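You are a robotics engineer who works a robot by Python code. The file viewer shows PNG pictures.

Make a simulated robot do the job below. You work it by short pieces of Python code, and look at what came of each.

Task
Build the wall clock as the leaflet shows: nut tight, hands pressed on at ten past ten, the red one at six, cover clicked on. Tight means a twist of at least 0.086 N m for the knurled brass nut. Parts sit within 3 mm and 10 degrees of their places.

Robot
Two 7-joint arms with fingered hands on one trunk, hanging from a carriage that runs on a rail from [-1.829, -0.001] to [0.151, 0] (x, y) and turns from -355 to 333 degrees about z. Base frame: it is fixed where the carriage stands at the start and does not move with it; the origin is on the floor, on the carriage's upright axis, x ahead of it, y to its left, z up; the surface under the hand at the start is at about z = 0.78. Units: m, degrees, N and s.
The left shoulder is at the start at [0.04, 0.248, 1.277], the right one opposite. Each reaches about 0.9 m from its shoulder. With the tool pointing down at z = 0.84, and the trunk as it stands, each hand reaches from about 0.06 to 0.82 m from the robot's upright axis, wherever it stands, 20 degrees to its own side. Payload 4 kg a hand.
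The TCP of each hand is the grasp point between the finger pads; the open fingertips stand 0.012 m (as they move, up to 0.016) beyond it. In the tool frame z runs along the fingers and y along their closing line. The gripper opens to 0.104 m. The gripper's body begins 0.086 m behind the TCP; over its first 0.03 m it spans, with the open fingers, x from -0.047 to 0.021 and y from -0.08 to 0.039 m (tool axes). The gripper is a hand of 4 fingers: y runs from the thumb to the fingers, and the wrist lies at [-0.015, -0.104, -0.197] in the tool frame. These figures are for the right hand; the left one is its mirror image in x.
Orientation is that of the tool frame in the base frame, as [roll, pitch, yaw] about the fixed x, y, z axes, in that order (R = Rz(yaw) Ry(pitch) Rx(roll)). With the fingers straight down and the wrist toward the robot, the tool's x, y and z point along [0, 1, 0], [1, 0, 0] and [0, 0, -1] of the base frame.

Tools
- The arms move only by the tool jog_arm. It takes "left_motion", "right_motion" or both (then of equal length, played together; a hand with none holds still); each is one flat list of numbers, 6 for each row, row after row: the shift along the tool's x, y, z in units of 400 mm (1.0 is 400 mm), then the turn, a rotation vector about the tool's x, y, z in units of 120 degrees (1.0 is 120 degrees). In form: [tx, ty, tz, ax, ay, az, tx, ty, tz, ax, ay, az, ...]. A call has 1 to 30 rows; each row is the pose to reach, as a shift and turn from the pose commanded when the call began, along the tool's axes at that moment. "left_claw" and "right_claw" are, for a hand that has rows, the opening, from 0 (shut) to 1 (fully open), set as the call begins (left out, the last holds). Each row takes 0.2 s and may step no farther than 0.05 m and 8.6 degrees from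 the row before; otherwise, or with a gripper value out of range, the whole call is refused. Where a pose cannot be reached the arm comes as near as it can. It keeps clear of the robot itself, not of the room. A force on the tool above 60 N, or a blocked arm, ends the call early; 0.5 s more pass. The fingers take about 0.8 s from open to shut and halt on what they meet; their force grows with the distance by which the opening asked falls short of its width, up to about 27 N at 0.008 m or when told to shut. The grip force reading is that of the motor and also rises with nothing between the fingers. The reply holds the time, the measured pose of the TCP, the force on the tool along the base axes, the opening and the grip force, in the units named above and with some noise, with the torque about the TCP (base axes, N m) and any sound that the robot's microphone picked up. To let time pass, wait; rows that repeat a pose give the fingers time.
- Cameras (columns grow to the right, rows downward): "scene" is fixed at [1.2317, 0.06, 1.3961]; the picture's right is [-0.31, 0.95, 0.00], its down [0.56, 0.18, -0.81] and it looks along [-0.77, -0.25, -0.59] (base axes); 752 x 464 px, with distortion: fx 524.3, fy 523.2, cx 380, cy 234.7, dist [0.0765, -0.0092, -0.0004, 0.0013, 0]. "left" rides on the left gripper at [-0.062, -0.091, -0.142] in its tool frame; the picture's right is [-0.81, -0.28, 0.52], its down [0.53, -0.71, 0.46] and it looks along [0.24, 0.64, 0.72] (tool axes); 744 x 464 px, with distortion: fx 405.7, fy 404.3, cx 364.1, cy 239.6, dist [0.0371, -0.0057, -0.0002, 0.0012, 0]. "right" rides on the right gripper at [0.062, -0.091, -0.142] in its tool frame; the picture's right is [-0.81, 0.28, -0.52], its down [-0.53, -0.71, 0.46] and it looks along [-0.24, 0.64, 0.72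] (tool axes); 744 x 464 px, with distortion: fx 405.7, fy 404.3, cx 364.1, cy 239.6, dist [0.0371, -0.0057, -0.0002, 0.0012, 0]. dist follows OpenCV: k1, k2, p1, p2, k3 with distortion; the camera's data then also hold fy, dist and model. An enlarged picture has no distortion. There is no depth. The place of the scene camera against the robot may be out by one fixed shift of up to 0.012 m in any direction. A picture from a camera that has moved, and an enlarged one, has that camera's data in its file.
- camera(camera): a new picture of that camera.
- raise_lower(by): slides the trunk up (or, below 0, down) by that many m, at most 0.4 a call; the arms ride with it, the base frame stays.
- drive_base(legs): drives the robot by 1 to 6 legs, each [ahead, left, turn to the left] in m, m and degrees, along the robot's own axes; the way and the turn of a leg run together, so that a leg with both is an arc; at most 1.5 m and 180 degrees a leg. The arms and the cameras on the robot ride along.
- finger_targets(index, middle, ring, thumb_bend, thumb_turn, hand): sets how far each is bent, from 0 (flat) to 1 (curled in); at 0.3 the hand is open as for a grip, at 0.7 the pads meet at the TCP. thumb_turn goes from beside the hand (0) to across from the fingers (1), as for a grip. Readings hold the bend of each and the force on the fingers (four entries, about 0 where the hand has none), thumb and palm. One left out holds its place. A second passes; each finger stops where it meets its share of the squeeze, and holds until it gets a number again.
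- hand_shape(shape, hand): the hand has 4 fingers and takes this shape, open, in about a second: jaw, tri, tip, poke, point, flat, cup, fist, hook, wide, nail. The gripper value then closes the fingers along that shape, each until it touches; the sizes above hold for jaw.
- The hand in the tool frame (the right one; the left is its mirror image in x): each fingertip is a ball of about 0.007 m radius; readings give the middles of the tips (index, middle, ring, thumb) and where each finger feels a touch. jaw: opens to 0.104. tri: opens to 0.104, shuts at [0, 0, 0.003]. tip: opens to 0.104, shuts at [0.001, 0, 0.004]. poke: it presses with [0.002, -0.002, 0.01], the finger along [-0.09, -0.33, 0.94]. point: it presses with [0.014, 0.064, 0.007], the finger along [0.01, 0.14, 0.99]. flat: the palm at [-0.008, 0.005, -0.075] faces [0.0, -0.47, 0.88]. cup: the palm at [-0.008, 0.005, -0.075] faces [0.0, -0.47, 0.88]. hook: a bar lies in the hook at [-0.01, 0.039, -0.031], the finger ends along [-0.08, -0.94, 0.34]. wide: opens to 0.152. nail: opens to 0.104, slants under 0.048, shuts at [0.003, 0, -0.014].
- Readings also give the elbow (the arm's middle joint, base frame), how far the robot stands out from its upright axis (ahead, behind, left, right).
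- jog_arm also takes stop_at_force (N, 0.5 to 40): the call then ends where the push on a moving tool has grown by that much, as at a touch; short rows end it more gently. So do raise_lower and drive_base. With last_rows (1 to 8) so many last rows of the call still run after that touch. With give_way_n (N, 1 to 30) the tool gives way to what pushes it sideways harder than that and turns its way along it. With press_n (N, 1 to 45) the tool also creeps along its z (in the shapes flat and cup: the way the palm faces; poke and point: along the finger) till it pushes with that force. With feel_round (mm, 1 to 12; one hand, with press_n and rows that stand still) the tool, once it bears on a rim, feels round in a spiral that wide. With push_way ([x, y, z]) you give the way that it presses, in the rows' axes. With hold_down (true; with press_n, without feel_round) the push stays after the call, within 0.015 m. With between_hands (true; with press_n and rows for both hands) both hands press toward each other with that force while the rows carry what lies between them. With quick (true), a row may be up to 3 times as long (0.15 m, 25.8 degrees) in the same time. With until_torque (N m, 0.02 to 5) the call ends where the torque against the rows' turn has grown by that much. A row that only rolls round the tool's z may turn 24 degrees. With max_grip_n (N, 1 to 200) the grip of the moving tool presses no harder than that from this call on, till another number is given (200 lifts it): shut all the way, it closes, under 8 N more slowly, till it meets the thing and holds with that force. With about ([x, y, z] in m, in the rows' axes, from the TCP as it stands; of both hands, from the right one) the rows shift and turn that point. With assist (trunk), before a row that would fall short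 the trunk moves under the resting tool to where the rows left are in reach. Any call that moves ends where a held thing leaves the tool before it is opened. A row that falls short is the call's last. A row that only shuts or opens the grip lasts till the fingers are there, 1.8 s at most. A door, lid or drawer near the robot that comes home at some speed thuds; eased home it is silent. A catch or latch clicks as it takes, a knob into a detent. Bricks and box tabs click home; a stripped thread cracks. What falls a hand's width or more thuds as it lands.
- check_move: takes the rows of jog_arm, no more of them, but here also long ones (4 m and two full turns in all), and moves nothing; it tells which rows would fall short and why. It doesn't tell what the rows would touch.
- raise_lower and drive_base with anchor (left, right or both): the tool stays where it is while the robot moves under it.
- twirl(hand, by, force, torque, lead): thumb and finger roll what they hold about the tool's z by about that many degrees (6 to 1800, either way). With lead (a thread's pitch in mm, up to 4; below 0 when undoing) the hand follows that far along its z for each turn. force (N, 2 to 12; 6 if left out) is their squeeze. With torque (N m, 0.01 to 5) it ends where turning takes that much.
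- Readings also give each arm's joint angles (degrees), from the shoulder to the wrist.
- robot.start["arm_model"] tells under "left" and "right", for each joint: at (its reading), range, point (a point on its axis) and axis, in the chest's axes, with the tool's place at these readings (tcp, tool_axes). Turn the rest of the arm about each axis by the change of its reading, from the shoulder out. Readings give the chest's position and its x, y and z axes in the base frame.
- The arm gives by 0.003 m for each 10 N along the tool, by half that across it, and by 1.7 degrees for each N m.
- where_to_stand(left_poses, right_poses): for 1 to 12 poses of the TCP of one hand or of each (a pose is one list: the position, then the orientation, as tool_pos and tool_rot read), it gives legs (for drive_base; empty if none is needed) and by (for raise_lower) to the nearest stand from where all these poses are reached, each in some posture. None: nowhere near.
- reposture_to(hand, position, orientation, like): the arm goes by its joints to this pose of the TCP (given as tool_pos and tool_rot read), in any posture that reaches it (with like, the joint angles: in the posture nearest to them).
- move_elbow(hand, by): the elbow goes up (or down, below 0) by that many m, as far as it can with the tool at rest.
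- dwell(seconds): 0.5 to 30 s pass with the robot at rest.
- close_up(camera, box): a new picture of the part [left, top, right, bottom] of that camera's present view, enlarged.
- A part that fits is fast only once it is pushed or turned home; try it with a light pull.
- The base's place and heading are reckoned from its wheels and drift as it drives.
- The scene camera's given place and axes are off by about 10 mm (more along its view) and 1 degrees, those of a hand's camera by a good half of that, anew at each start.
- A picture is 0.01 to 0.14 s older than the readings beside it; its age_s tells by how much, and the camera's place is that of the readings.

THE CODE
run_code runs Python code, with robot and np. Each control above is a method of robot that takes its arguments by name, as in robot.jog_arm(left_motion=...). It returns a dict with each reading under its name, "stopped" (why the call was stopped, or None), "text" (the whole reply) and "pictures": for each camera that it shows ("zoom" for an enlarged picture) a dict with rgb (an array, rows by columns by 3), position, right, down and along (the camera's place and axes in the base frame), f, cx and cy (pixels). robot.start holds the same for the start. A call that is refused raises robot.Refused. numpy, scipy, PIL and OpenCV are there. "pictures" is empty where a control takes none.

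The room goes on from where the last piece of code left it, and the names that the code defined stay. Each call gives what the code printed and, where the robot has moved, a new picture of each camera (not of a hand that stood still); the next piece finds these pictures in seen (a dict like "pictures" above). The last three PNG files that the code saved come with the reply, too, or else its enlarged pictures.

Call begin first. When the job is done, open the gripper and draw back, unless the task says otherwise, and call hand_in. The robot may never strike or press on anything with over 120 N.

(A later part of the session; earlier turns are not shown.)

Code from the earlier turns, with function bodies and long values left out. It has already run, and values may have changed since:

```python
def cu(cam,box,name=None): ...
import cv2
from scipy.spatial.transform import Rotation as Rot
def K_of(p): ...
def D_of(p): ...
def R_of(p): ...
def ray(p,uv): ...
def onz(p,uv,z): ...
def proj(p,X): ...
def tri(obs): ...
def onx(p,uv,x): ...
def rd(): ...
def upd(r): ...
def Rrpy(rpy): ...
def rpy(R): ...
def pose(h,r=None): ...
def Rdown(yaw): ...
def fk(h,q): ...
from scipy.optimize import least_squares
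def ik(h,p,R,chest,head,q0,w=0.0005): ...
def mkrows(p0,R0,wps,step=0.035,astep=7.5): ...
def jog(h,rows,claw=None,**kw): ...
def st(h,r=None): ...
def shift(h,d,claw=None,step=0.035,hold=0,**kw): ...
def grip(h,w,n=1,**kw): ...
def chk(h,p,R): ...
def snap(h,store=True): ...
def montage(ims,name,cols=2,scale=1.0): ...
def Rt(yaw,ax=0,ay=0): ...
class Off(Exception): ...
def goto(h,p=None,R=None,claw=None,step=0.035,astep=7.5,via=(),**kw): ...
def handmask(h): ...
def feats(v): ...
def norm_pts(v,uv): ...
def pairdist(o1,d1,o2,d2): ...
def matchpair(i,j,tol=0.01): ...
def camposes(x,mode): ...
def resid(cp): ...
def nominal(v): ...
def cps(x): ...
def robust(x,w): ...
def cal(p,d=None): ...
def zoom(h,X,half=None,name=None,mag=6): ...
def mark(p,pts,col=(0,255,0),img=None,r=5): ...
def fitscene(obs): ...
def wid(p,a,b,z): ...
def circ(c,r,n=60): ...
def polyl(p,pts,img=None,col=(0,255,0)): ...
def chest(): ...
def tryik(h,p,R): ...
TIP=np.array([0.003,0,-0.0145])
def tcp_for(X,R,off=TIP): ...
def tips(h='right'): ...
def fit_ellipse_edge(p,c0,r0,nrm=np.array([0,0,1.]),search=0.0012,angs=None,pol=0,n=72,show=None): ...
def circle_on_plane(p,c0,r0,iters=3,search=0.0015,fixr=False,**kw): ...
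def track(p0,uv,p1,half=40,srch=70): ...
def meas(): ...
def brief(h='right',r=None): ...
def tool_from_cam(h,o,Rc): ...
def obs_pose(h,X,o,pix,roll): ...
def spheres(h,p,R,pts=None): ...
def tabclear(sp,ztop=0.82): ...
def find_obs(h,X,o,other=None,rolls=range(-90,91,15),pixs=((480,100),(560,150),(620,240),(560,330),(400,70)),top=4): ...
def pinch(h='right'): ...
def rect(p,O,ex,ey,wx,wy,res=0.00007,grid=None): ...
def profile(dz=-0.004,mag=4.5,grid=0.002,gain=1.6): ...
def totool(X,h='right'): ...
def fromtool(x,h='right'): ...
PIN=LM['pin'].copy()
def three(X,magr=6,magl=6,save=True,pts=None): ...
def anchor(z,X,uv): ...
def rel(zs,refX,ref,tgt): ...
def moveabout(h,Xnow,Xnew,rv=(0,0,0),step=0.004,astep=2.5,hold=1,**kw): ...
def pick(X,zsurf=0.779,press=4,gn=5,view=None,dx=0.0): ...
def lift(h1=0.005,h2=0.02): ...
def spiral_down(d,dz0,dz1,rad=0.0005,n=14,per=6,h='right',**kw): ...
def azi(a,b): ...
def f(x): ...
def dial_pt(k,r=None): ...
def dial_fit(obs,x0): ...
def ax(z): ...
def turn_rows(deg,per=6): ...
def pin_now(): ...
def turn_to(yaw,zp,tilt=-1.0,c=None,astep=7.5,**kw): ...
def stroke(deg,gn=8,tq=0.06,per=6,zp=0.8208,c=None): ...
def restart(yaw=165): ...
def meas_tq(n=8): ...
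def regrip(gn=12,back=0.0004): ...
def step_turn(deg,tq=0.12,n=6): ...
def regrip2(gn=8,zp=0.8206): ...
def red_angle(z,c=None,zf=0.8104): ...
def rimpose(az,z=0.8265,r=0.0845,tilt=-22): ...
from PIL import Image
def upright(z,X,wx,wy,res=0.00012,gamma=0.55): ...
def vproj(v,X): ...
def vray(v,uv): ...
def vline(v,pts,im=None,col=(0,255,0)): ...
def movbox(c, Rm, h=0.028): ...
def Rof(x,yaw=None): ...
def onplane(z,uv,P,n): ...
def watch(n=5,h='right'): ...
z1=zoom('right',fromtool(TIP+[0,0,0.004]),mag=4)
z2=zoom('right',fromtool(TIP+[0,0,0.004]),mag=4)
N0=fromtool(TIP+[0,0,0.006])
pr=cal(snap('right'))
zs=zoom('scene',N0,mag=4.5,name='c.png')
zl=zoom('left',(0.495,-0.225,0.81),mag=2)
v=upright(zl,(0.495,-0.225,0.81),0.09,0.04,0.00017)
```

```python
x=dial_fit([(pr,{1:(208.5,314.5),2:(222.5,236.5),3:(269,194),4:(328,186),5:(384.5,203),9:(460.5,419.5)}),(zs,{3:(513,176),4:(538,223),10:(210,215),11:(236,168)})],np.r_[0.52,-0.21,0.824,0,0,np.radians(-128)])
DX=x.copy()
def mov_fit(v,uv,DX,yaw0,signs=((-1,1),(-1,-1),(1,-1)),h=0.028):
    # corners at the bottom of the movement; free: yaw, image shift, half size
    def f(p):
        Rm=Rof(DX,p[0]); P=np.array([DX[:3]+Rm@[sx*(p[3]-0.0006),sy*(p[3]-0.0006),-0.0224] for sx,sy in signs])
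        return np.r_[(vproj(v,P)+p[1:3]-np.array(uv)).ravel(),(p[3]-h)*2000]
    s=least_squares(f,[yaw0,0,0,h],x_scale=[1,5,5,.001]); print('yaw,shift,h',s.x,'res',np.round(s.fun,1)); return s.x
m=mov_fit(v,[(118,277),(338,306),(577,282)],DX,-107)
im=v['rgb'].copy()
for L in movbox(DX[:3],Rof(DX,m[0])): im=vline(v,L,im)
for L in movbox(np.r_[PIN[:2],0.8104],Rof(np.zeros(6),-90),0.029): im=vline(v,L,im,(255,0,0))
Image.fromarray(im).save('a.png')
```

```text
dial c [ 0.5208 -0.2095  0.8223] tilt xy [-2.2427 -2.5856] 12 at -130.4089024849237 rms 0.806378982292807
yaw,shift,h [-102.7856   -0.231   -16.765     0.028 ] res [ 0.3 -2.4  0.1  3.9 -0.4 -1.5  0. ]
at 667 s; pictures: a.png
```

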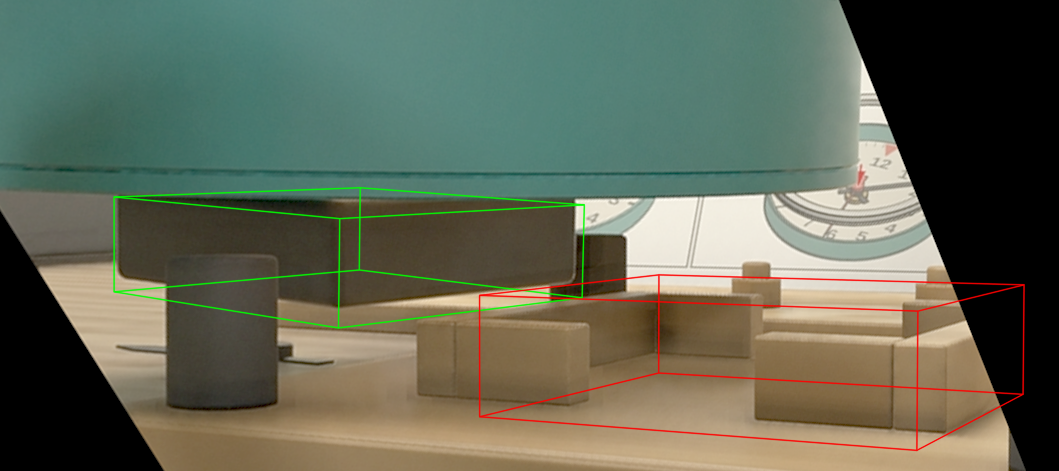

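```python
p0,R0=pose('right'); C0=DX[:3].copy()
Q=Rot.from_euler('z',13,degrees=True).as_matrix()@Rot.from_rotvec([-DX[3],-DX[4],0]).as_matrix()
C1=C0+[0,0,0.0045]; C2=np.r_[PIN[:2],C1[2]]
w=[(p0+[0,0,0.0045],R0),(C2+Q@(p0-C0),Q@R0)]
rows=mkrows(p0,R0,w[:1],step=0.0012)+mkrows(p0,R0,w,step=0.0034,astep=1.0)[2:]
print(len(rows)); rows+= [rows[-1]]*(30-len(rows))
r=jog('right',rows); brief()
def look_in():
    global pr,zs,zl,v
    N=fromtool(TIP+[0,0,0.006])
    pr=cal(snap('right')); Image.fromarray(pr['rgb']).resize((1488,928),Image.LANCZOS).save('b.png')
    zs=zoom('scene',N,mag=4.5,name='c.png')
    zl=zoom('left',(0.4417,-0.195,0.802),mag=2.5)
    v=upright(zl,(0.4417,-0.195,0.802),0.065,0.025,0.0001); Image.fromarray(v['rgb']).save('a.png')
look_in()
```

```text
28
t 672.9 tool_pos:[0.4431, -0.1939, 0.8241] | tool_rot:[177.9, -3.5, 177.7] | contact_force:[0.5, -0.3, -1.7] | mean force:[0.42, -0.2, -1.68] | grip_width:0.0136 | finger_force:10.0 | finger forces:[10.0, 0.0, 0.0, 0.1, 10.0, 0.1] | touch:[[0.0023, 0.009, -0.008], None, None, [0.0039, -0.0109, -0.0076]] | tips [0.0049, 0.0133, -0.0135] [0.0035, -0.0158, -0.0147]
at 673 s; pictures: scene, right, b.png, c.png, a.png
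```

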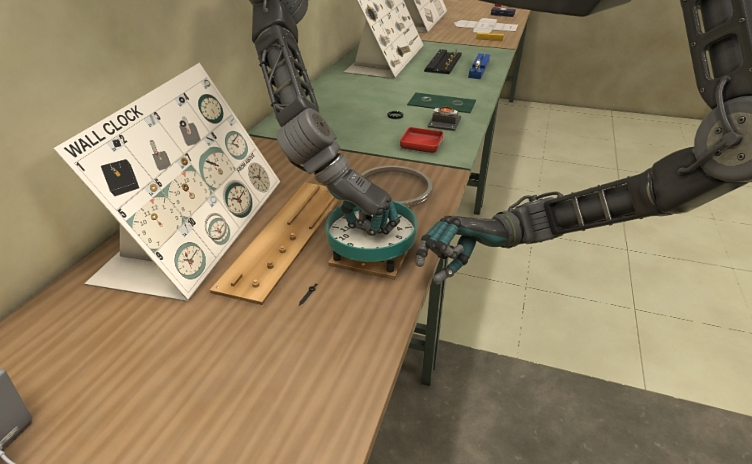

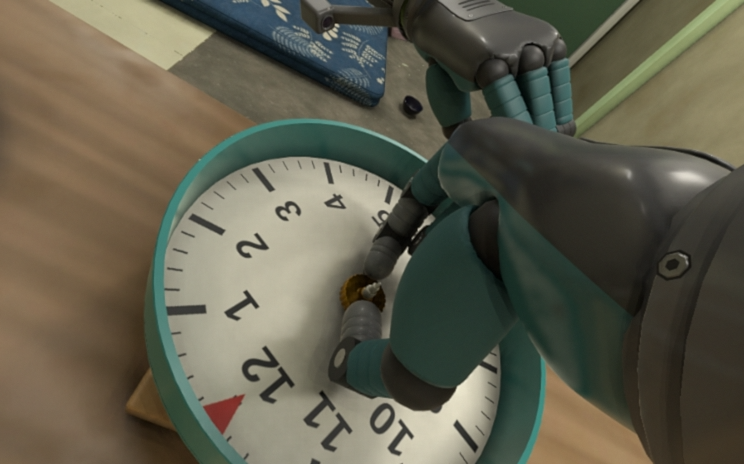

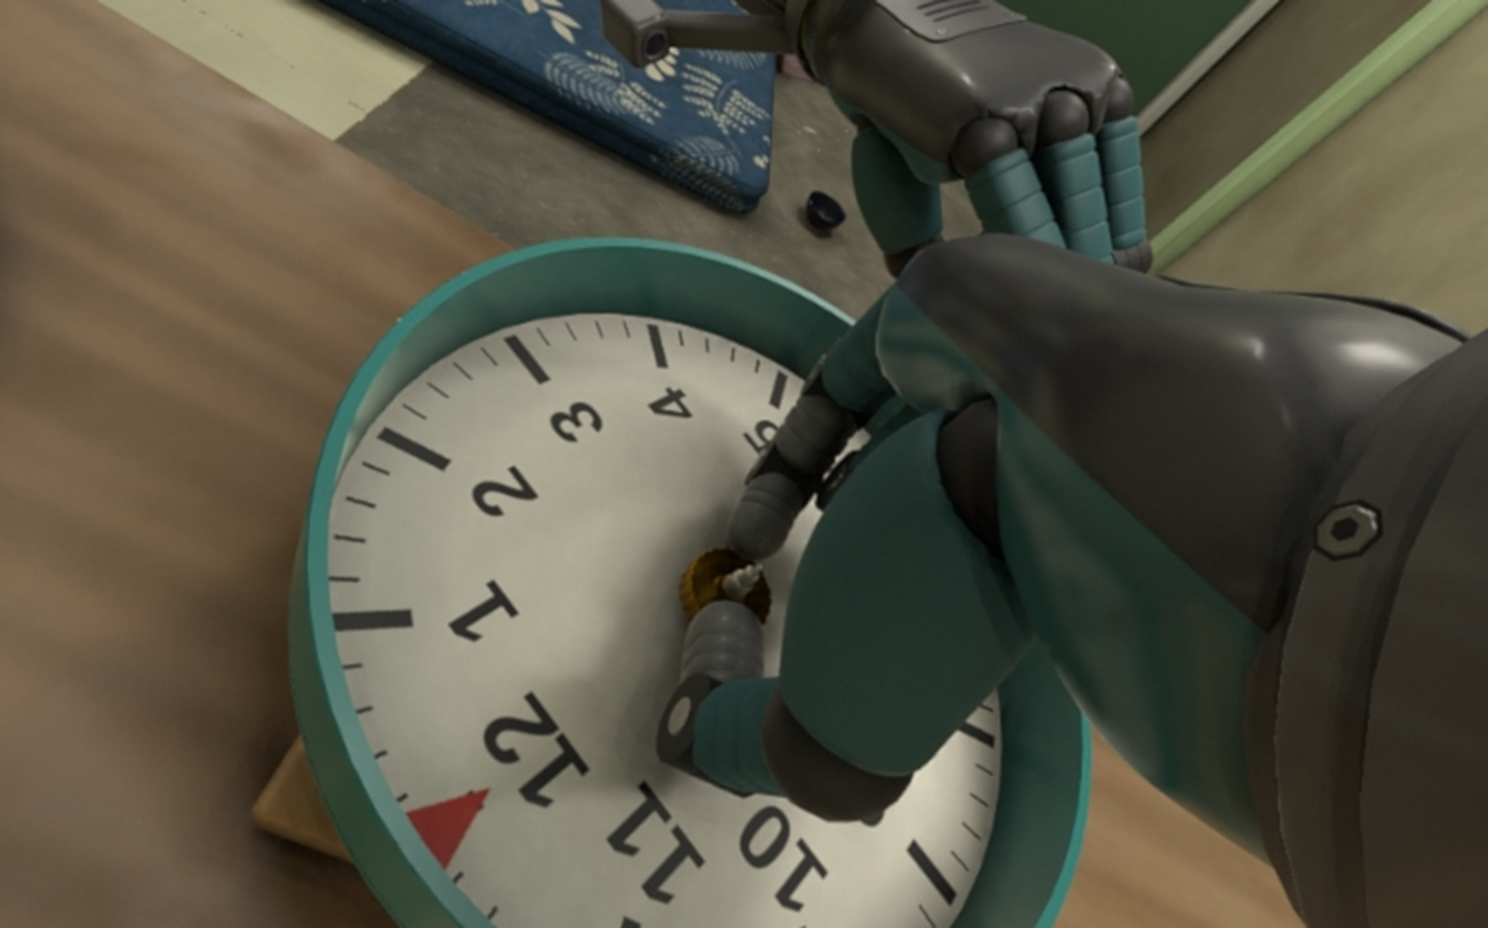

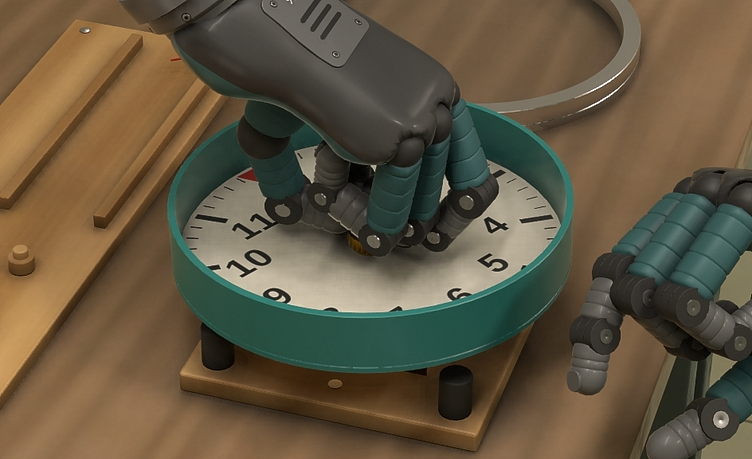

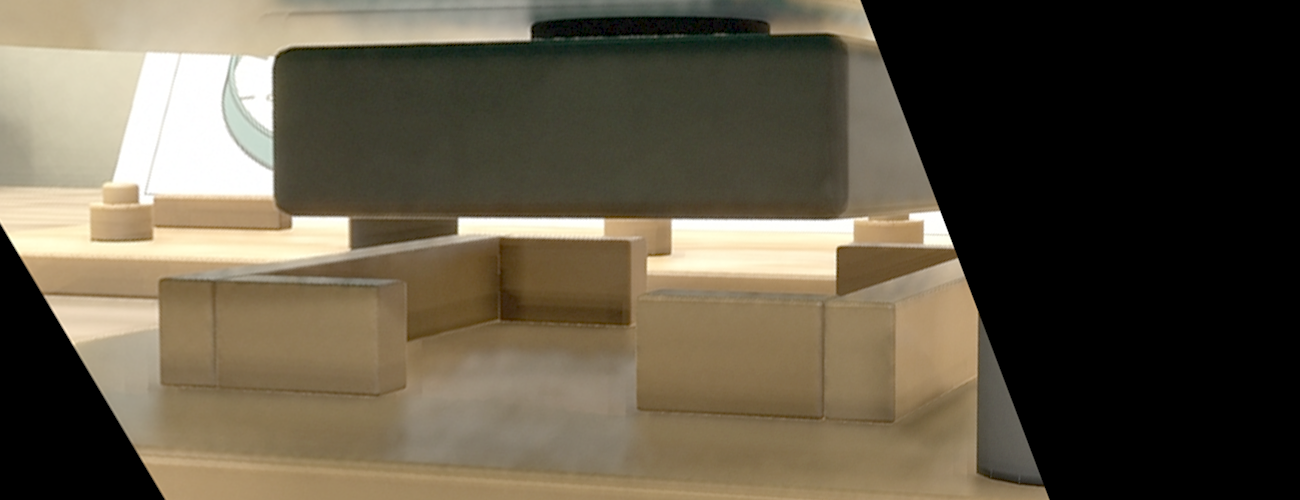

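```python
x=dial_fit([(pr,{1:(206,308.5),2:(223.5,231.5),3:(272,190.5),4:(330.5,183),5:(388,202.5),9:(455.5,421.5)}),(zs,{4:(522,221),5:(525,264),10:(220,265),11:(226,220)})],np.r_[0.4417,-0.195,0.826,0,0,np.radians(-117)])
DX=x.copy()
pL,RL=obs_pose('left',(0.4417,-0.195,0.80),(0.37,0.045,0.812),(540,130),60); print(pL,rpy(RL),np.linalg.norm(pL[:2]-PIN[:2])); tryik('left',pL,RL)
goto('left',pL,RL,step=0.012,astep=4); st('left'); brief()
zl=zoom('left',(0.4417,-0.195,0.802),mag=3)
v=upright(zl,(0.4417,-0.195,0.802),0.065,0.025,0.0001); Image.fromarray(v['rgb']).save('a.png')
```

```text
dial c [ 0.4412 -0.1949  0.8265] tilt xy [1.3572 0.82  ] 12 at -119.11538175524777 rms 1.2889892551176796
[ 0.5068 -0.0668  0.8293] [126.7209 -26.7633  30.3829] 0.14395668297465822
left [  35.   45. -118.   97.  -88.  -74.  110.] 0.0 0.0 elbow [0.5221 0.3134 1.1339] wrist [0.3936 0.1224 0.8666]
left t 674.0 pos [0.5048, -0.0663, 0.827] rot [126.7, -26.4, 30.3] F [-0.2, 0.3, -0.3] w 0.0279 gf 0.1 ff [0.0, 0.1, 0.0, 0.0, 0.1, 0.0] q [35.0, 44.6, -118.7, 97.0, -88.2, -74.1, 110.7]
t 674.0 tool_pos:[0.444, -0.1945, 0.8254] | tool_rot:[177.9, -3.6, 178.2] | contact_force:[0.2, -0.3, -1.7] | grip_width:0.0136 | finger_force:10.3 | finger forces:[10.0, 0.0, 0.0, 0.1, 9.9, 0.1] | touch:[[0.0019, 0.0087, -0.007], None, None, [0.0033, -0.0102, -0.0068]] | tips [0.0049, 0.0133, -0.0135] [0.0035, -0.0158, -0.0147]
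at 674 s; pictures: scene, left, a.png
```

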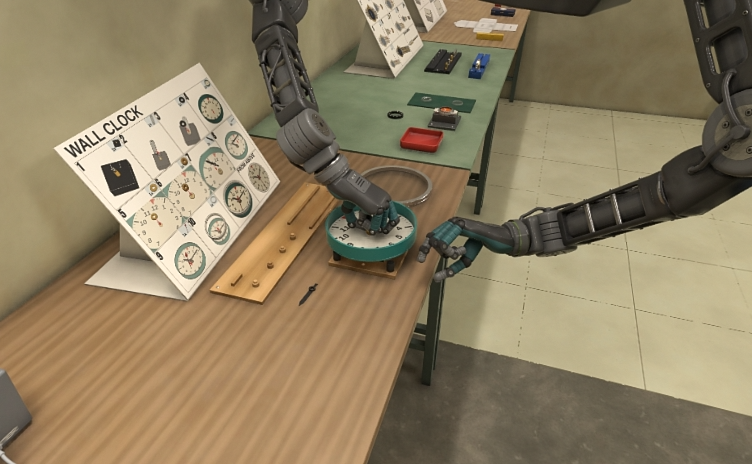

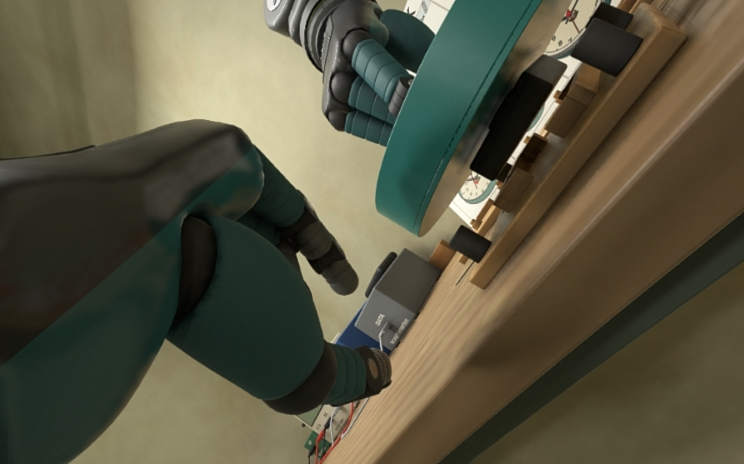

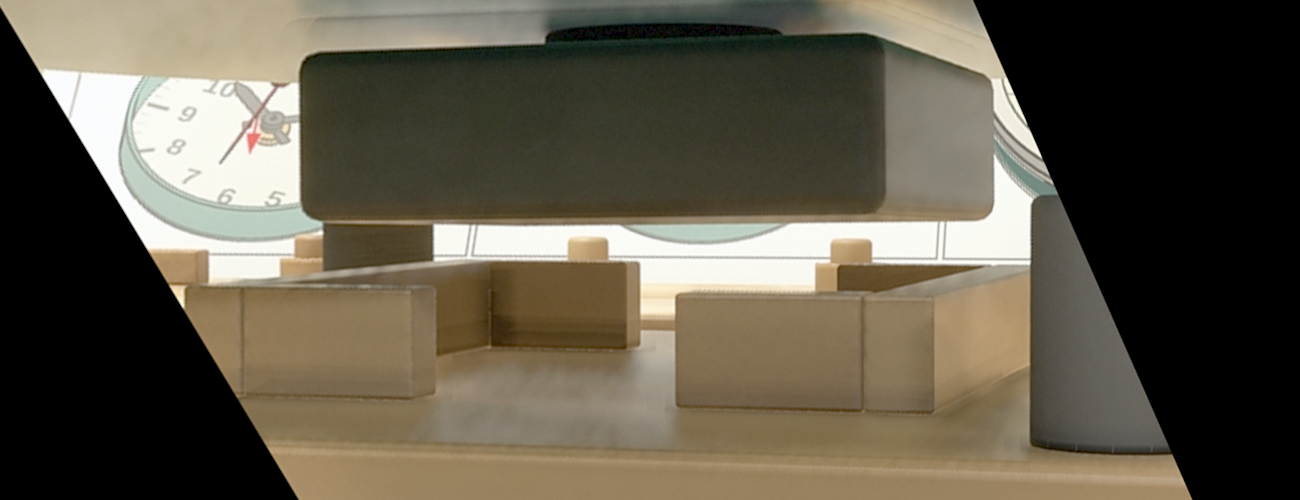

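```python
def pocket_fit(v,uv):
    def P(p):
        hp,t,hh=p[2:5]
        return np.array([[hp,hp+t,hh],[hp,hp+t,0],[-hp,hp+t,hh],[-hp,hp+t,0],[hp,-hp,hh],[hp,-hp,0],[-hp,-hp,hh]])+np.r_[PIN[:2],0.788]
    f=lambda p:(vproj(v,P(p))+p[:2]-np.array(uv)).ravel()
    s=least_squares(f,[0,0,0.029,0.005,0.009],x_scale=[5,5,.001,.001,.001]); print('pocket',s.x,np.round(s.fun,1)); return s.x
pk=pocket_fit(v,[(242,286),(243,397),(863,294),(863,411),(490,261),(491,347),(990,266)])
def sil(v,c,Rm,h,rc=0.0015):
    a=np.linspace(0,2*np.pi,72); out=[]
    for sx,sy in ((-1,1),(-1,-1),(1,-1)):
        pts=np.array([c+Rm@[sx*(h-rc)+rc*np.cos(t),sy*(h-rc)+rc*np.sin(t),-0.019] for t in a]); out.append(vproj(v,pts)[:,0])
    cr=c+Rm@[-(h-rc*0.3),-(h-rc*0.3),-0.019]
    return np.array([out[0].min(),vproj(v,cr)[0,0],out[2].max()])
def mfit(v,pk,u,DX):
    f=lambda p:sil(v,DX[:3]+v['ex']*p[1],Rof(DX,p[0]),p[2])+pk[0]-np.array(u)
    s=least_squares(f,[-90,0,0.028],x_scale=[1,.001,.001]); print('yaw,dx,h',s.x,'centre',DX[:3]+v['ex']*s.x[1]-np.r_[PIN[:2],0.8104]); return s.x
m=mfit(v,pk,(300,884,994),DX)
```

```text
pocket [  6.1083 -17.2157   0.0286   0.0057   0.0099] [ 0.5  0.2  0.1 -1.1  0.7  2.8  0.4  4.2  0.2 -2.8 -0.6 -2.  -1.2 -1.2]
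yaw,dx,h [-90.154    0.0009   0.0279] centre [-0.0014  0.0001  0.0161]
at 674 s; pictures: none, as the robot has not moved
```

```python
C=DX[:3].copy()
r=moveabout('right',C,C+[0.0015,-0.0003,-0.0045],rv=(-1.2,-0.7,0),step=0.001,hold=2); brief()
look_in()
zl=zoom('left',(0.4417,-0.195,0.802),mag=3)
v=upright(zl,(0.4417,-0.195,0.802),0.065,0.025,0.0001); Image.fromarray(v['rgb']).save('a.png')
```

```text
t 675.4 tool_pos:[0.4439, -0.1953, 0.8215] | tool_rot:[178.9, -3.3, 178.1] | contact_force:[-0.5, 0.5, -1.4] | mean force:[-0.41, -0.21, -1.7] | grip_width:0.0136 | finger_force:10.1 | finger forces:[10.0, 0.0, 0.0, 0.0, 9.9, 0.1] | touch:[[0.0027, 0.0086, -0.0068], None, None, [0.0026, -0.0118, -0.0068]] | tips [0.0049, 0.0133, -0.0135] [0.0035, -0.0158, -0.0147]
at 675 s; pictures: scene, right, b.png, c.png, a.png
```

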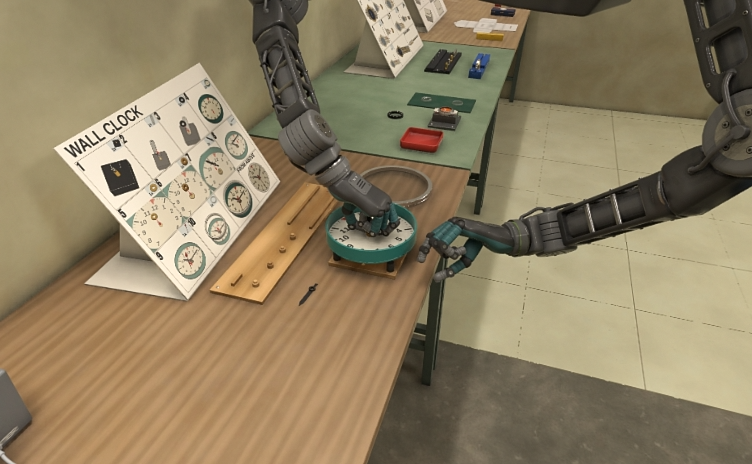

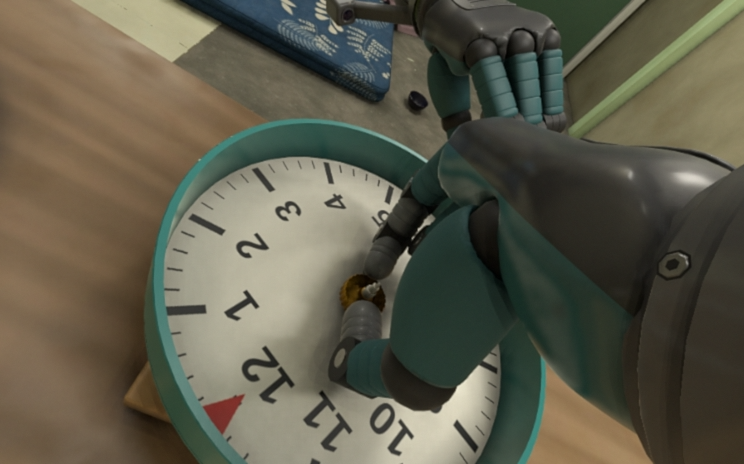

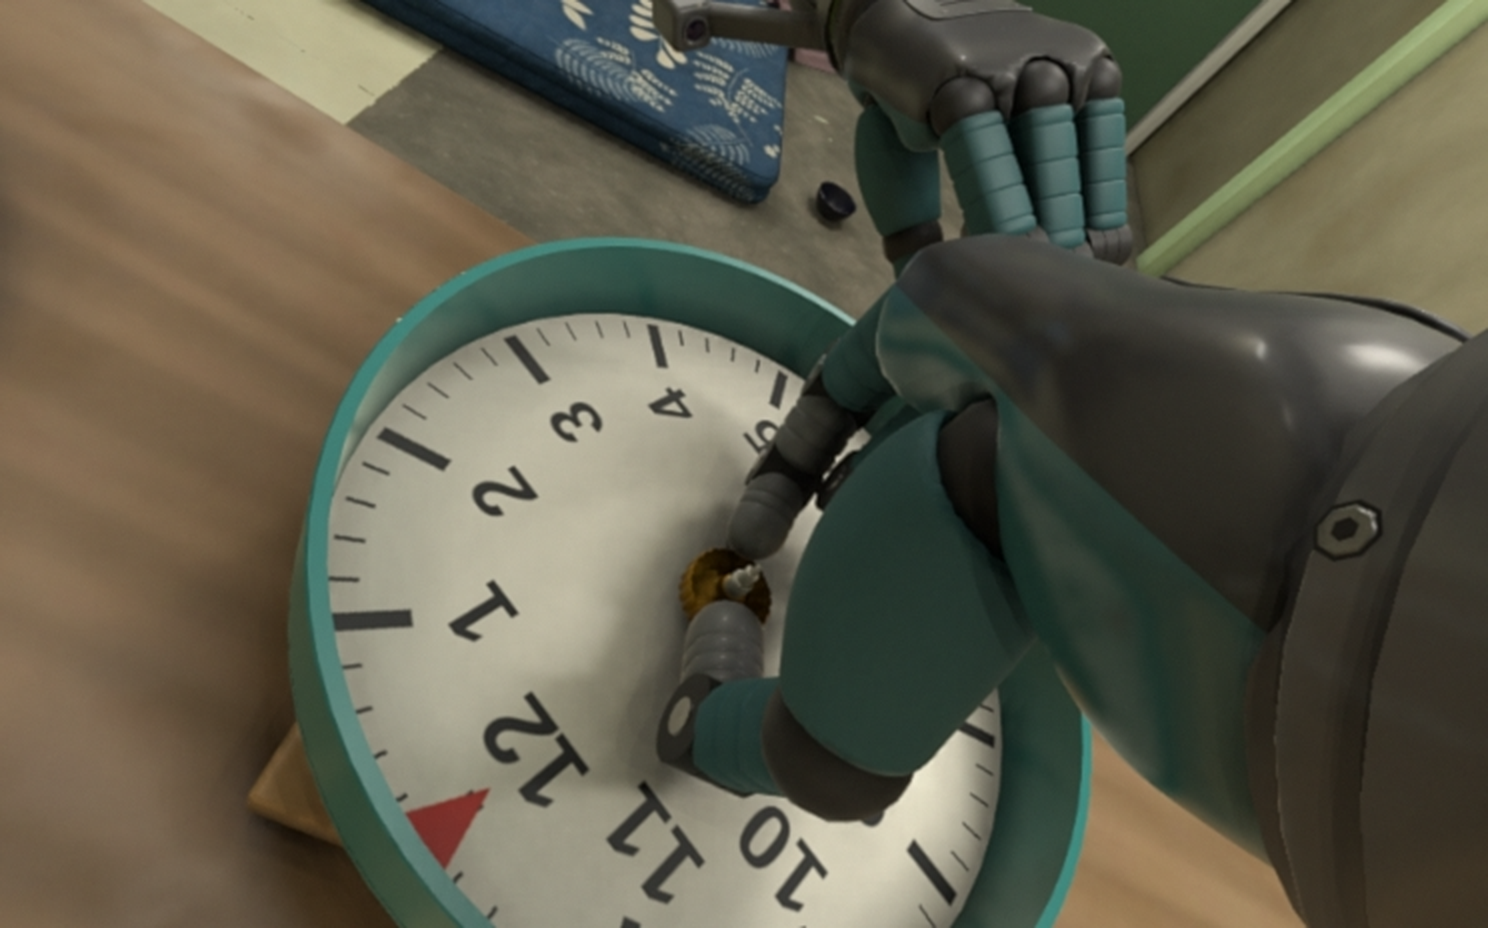

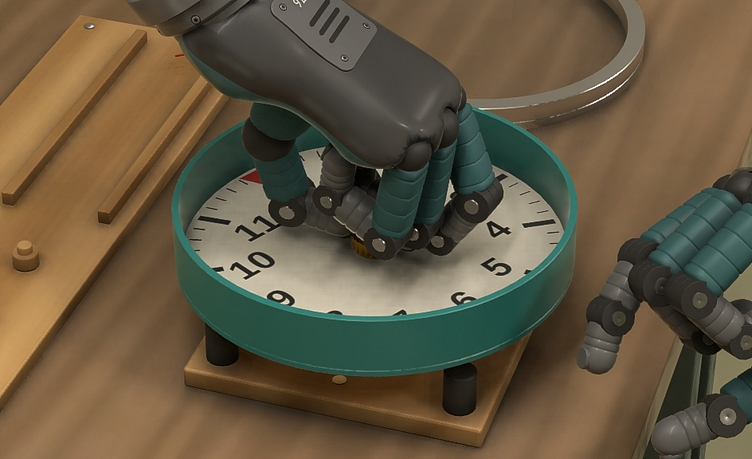

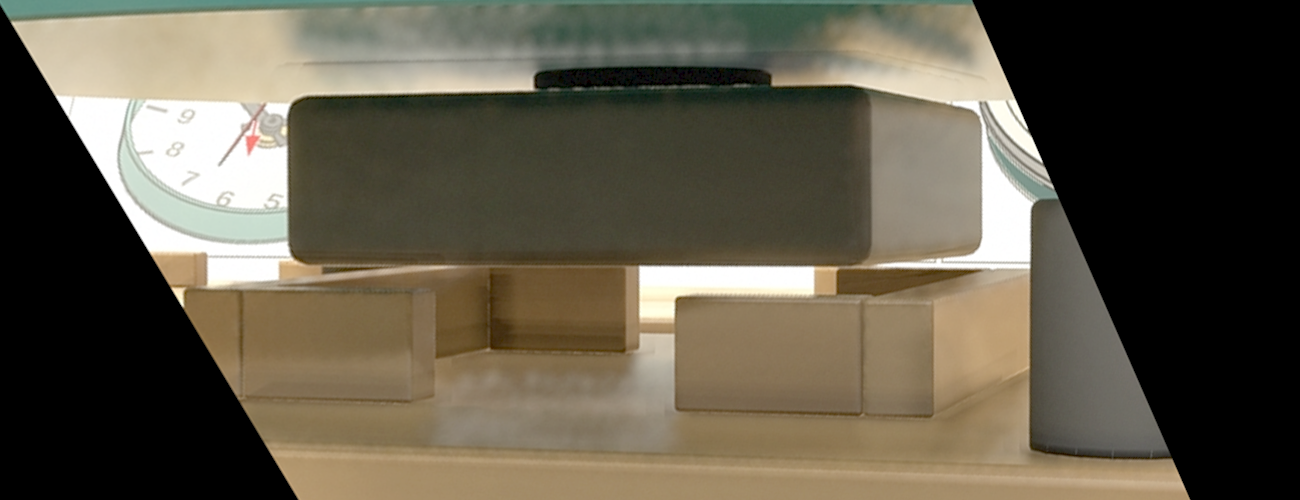

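```python
r=spiral_down(np.array([0.0002,0]),-0.001,-0.0055,rad=0.0004,n=12); brief()
zl=zoom('left',(0.4417,-0.195,0.802),mag=3)
v=upright(zl,(0.4417,-0.195,0.802),0.065,0.025,0.0001); Image.fromarray(v['rgb']).save('a.png')
```

```text
t 678.5 tool_pos:[0.4438, -0.1941, 0.8176] | tool_rot:[178.9, -3.3, 178.0] | contact_force:[-1.3, 1.7, 2.6] | grip_width:0.0136 | finger_force:10.8 | finger forces:[12.1, 0.0, 0.0, 0.0, 10.2, 0.0] | touch:[[0.002, 0.0098, -0.0066], None, None, [0.0008, -0.0105, -0.0071]] | tips [0.0049, 0.0133, -0.0135] [0.0035, -0.0158, -0.0147]
at 679 s; pictures: scene, right, a.png
```

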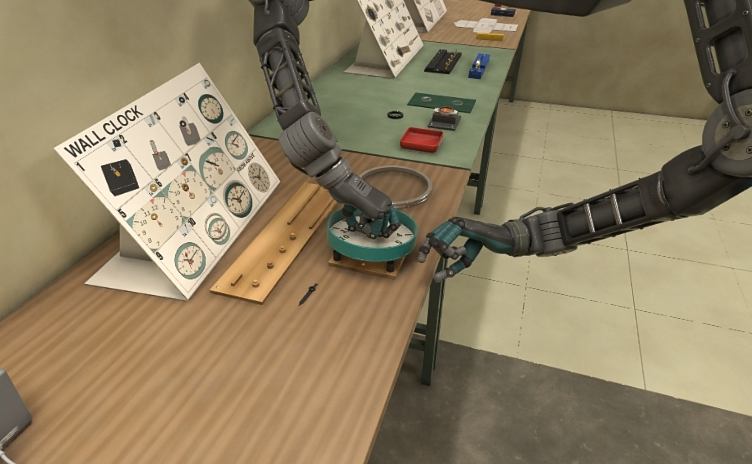

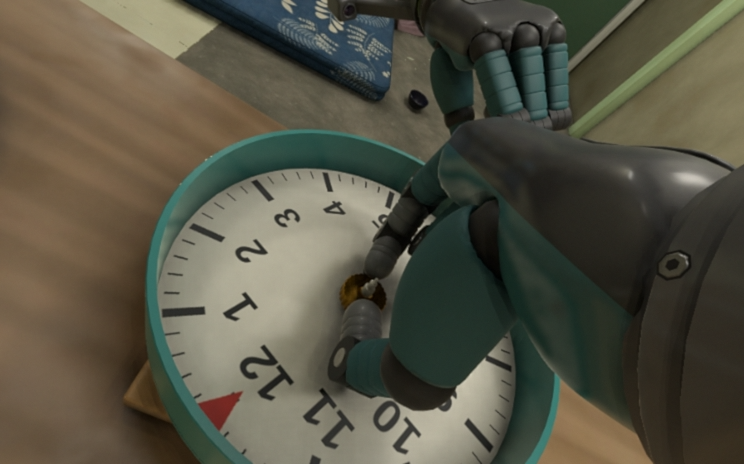

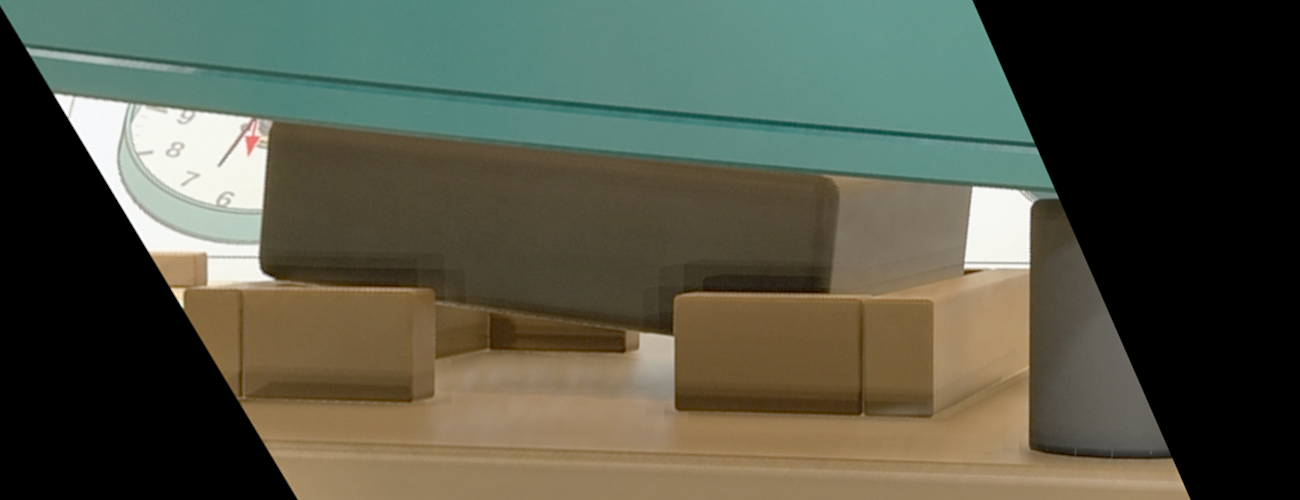

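```python
look_in()
watch(2)
```

```text
679.0 F [-1.55, 2.05, 2.8] w 0.0136 gf 10.3 [12.1, 0.0, 0.0, 0.0, 10.1, 0.1] [0.0049, 0.0133, -0.0135] [0.0035, -0.0158, -0.0147]
679.5 F [-0.78, 1.98, 3.01] w 0.0136 gf 10.0 [12.2, 0.0, 0.0, 0.0, 10.3, 0.0] [0.0049, 0.0133, -0.0135] [0.0035, -0.0158, -0.0147]
at 680 s; pictures: scene, b.png, c.png, a.png
```

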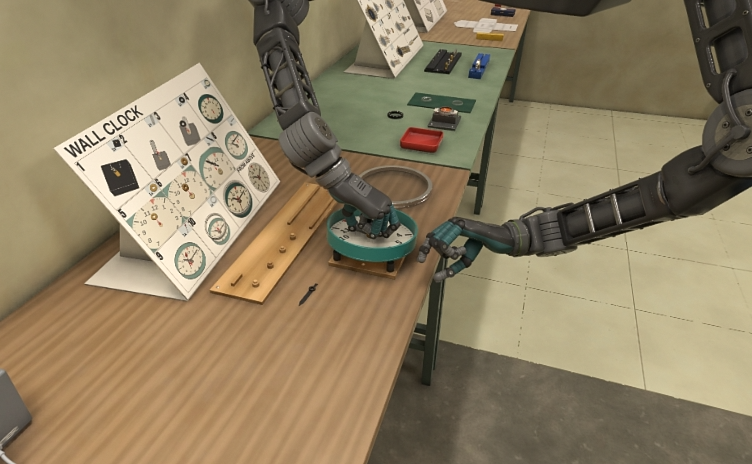

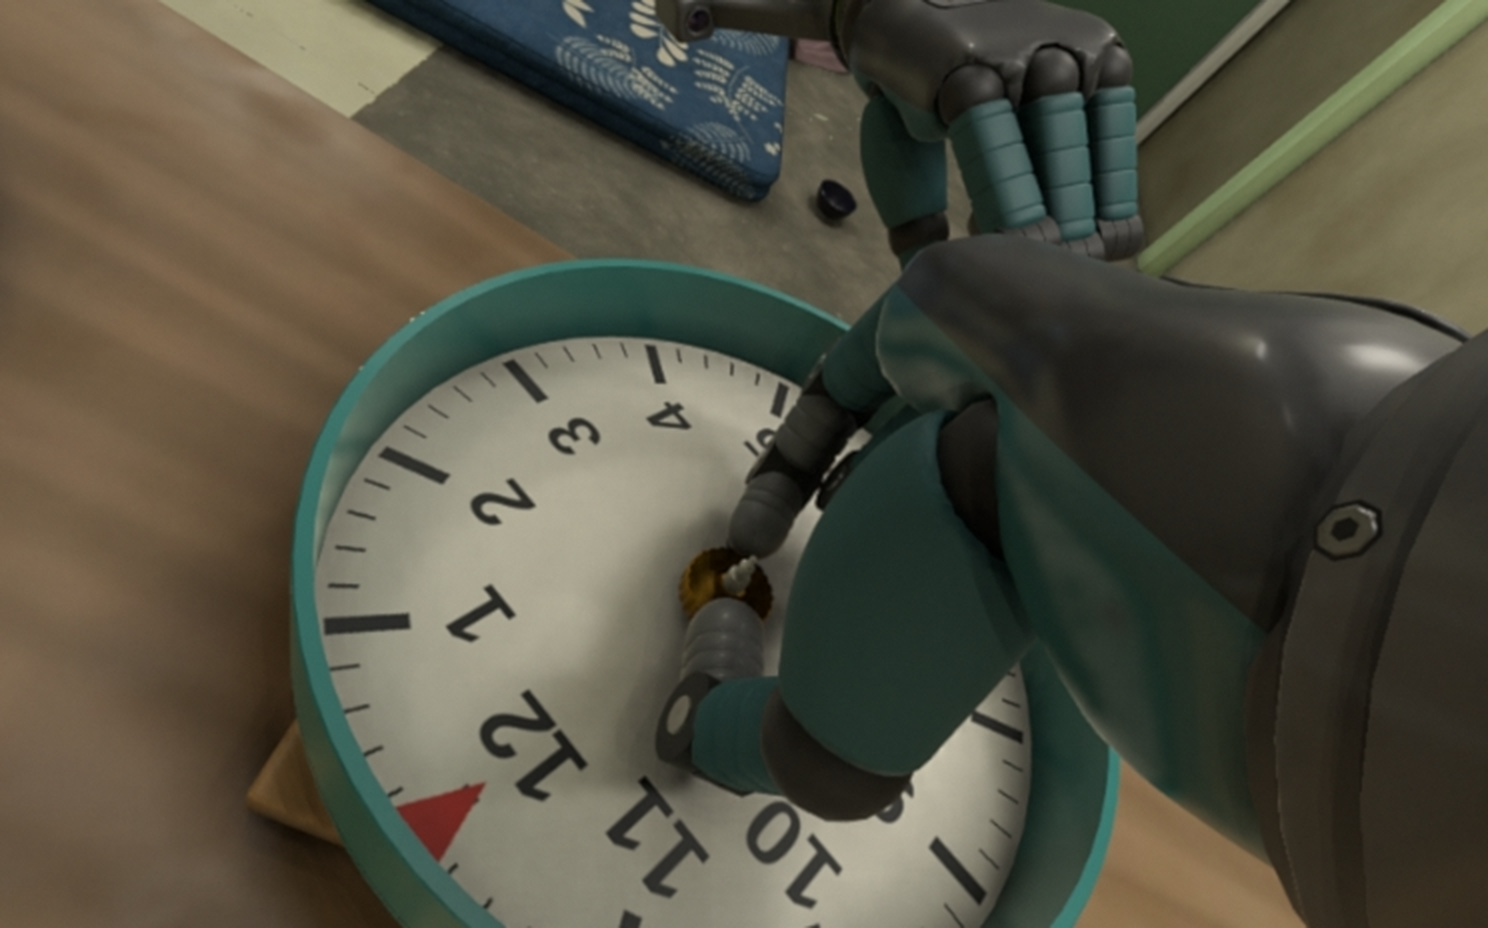

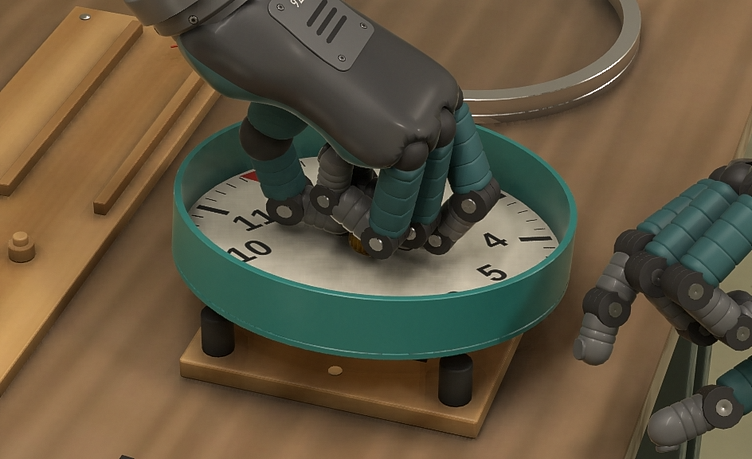

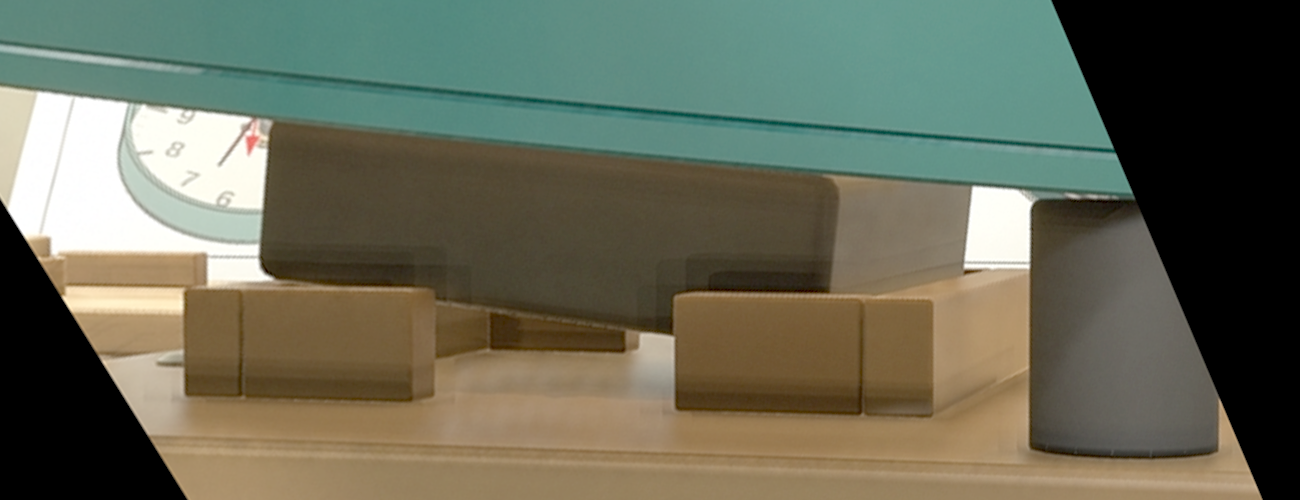

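```python
p0,R0=pose('right')
w=[(p0+[0,0.0004,0.0012],R0),(p0+[-0.0025,0.0006,0.0012],R0)]
rows=mkrows(p0,R0,w,step=0.0006); rows+=[rows[-1]]*2
r=jog('right',rows); brief()
def lview(name='a.png'):
    global zl,v
    zl=zoom('left',(0.4417,-0.195,0.802),mag=3)
    v=upright(zl,(0.4417,-0.195,0.802),0.065,0.025,0.0001); Image.fromarray(v['rgb']).save(name)
lview()
```

```text
t 681.6 tool_pos:[0.4436, -0.1952, 0.8169] | tool_rot:[178.9, -3.3, 178.0] | contact_force:[1.5, 1.2, 2.4] | mean force:[0.8, 0.75, 2.72] | grip_width:0.0135 | finger_force:9.8 | finger forces:[11.5, 0.0, 0.0, 0.1, 10.0, 0.0] | touch:[[0.0021, 0.0113, -0.007], None, None, [0.003, -0.0113, -0.0075]] | tips [0.0049, 0.0133, -0.0135] [0.0035, -0.0158, -0.0147]
at 682 s; pictures: scene, a.png
```

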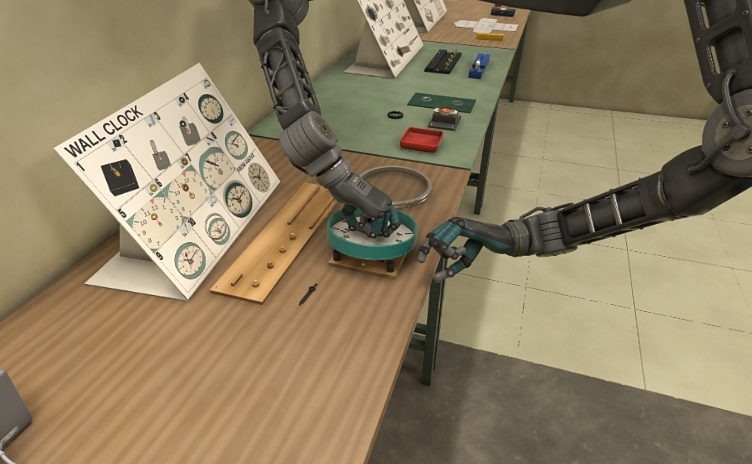

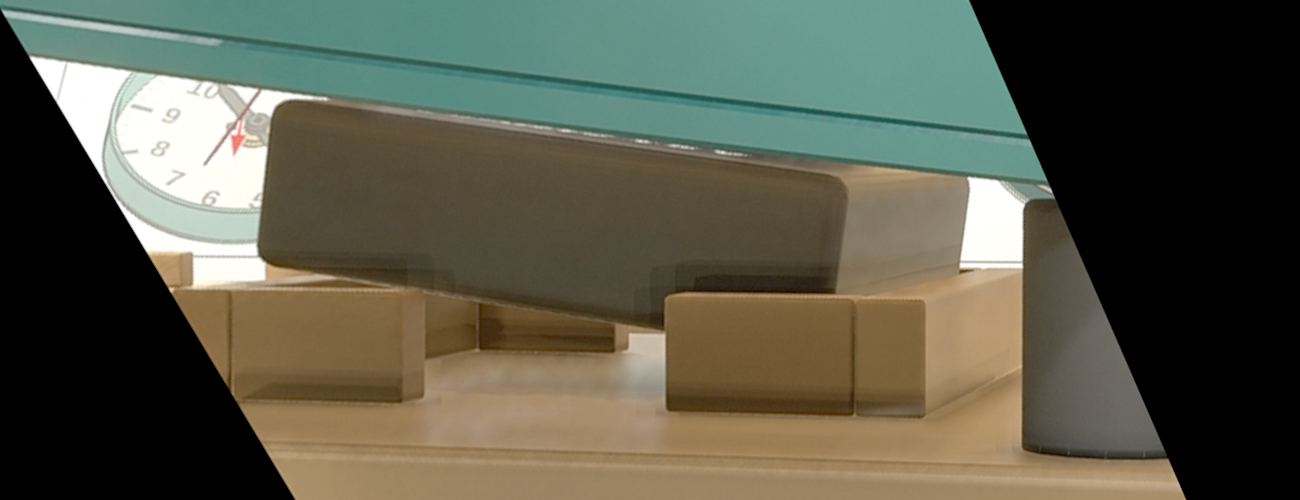

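```python
pr=cal(snap('right'))
def find_ticks(z,x,ks=range(1,12),show=None):
    """refine inner ends of hour ticks near their predicted place"""
    out={}; R=Rof(x); g=z['rgb'].astype(np.float32).mean(2)
    for k in ks:
        a=np.radians(-30*k); er=R@[np.cos(a),np.sin(a),0]; et=R@[-np.sin(a),np.cos(a),0]
        rs=np.arange(0.0605,0.0745,0.0001); ts=np.arange(-0.0055,0.0055,0.0001)
        P=x[:3]+rs[:,None,None]*er+ts[None,:,None]*et
        uv=proj(z,P.reshape(-1,3)).reshape(len(rs),len(ts),2).astype(np.float32)
        if uv.min()<1 or uv[...,0].max()>g.shape[1]-2 or uv[...,1].max()>g.shape[0]-2: continue
        I=cv2.remap(g,uv[...,0],uv[...,1],cv2.INTER_LINEAR)
        T=np.ones((60,50),np.float32); T[20:,13:37]=0
        M=cv2.matchTemplate(I,T,cv2.TM_CCOEFF_NORMED); _,mx,_,loc=cv2.minMaxLoc(M)
        if mx>0.8 and 0<loc[0]<M.shape[1]-1 and 0<loc[1]<M.shape[0]-1:
            out[k]=tuple(proj(z,x[:3]+(rs[loc[1]+20]-0.00005)*er+(ts[loc[0]+25]-0.00005)*et))
    return out
def auto_dial(zs,x0,it=2):
    x=np.array(x0,float)
    for i in range(it):
        obs=[(z,find_ticks(z,x)) for z in zs]
        if i==it-1: print([list(o[1]) for o in obs])
        x=dial_fit(obs,x)
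    return x
zs=zoom('scene',(0.4417,-0.195,0.82),mag=4.5)
x0=np.r_[0.4405,-0.195,0.820,0,np.radians(-8),np.radians(-119)]
x=auto_dial([pr,zs],x0,3); DX=x.copy()
im=mark(pr,[x[:3]+Rof(x)@dial_pt(k) for k in range(12)]); im2=mark(zs,[x[:3]+Rof(x)@dial_pt(k) for k in range(12)])
montage([im,im2],'b.png')
for L in movbox(DX[:3],Rof(DX,np.degrees(DX[5])+29))[0][:4]: print(np.round((L-np.r_[PIN[:2],0.7979])*1000,1))
```

```text
dial c [ 0.4419 -0.1956  0.8194] tilt xy [-0.7541 -7.9324] 12 at -119.18575417333437 rms 0.3792544386291108
dial c [ 0.442  -0.1957  0.8192] tilt xy [-0.9668 -7.8856] 12 at -119.22180162577004 rms 0.5740297093780306
[[1, 2, 3, 4, 5, 9], [4, 11]]
dial c [ 0.442  -0.1957  0.8193] tilt xy [-0.9438 -7.9145] 12 at -119.2207341369455 rms 0.5562406343262347
[ 31.  -28.9   3.5]
[-24.5 -28.8  -4.2]
[-24.2  27.2  -5.1]
[31.2 27.1  2.6]
at 682 s; pictures: b.png
```

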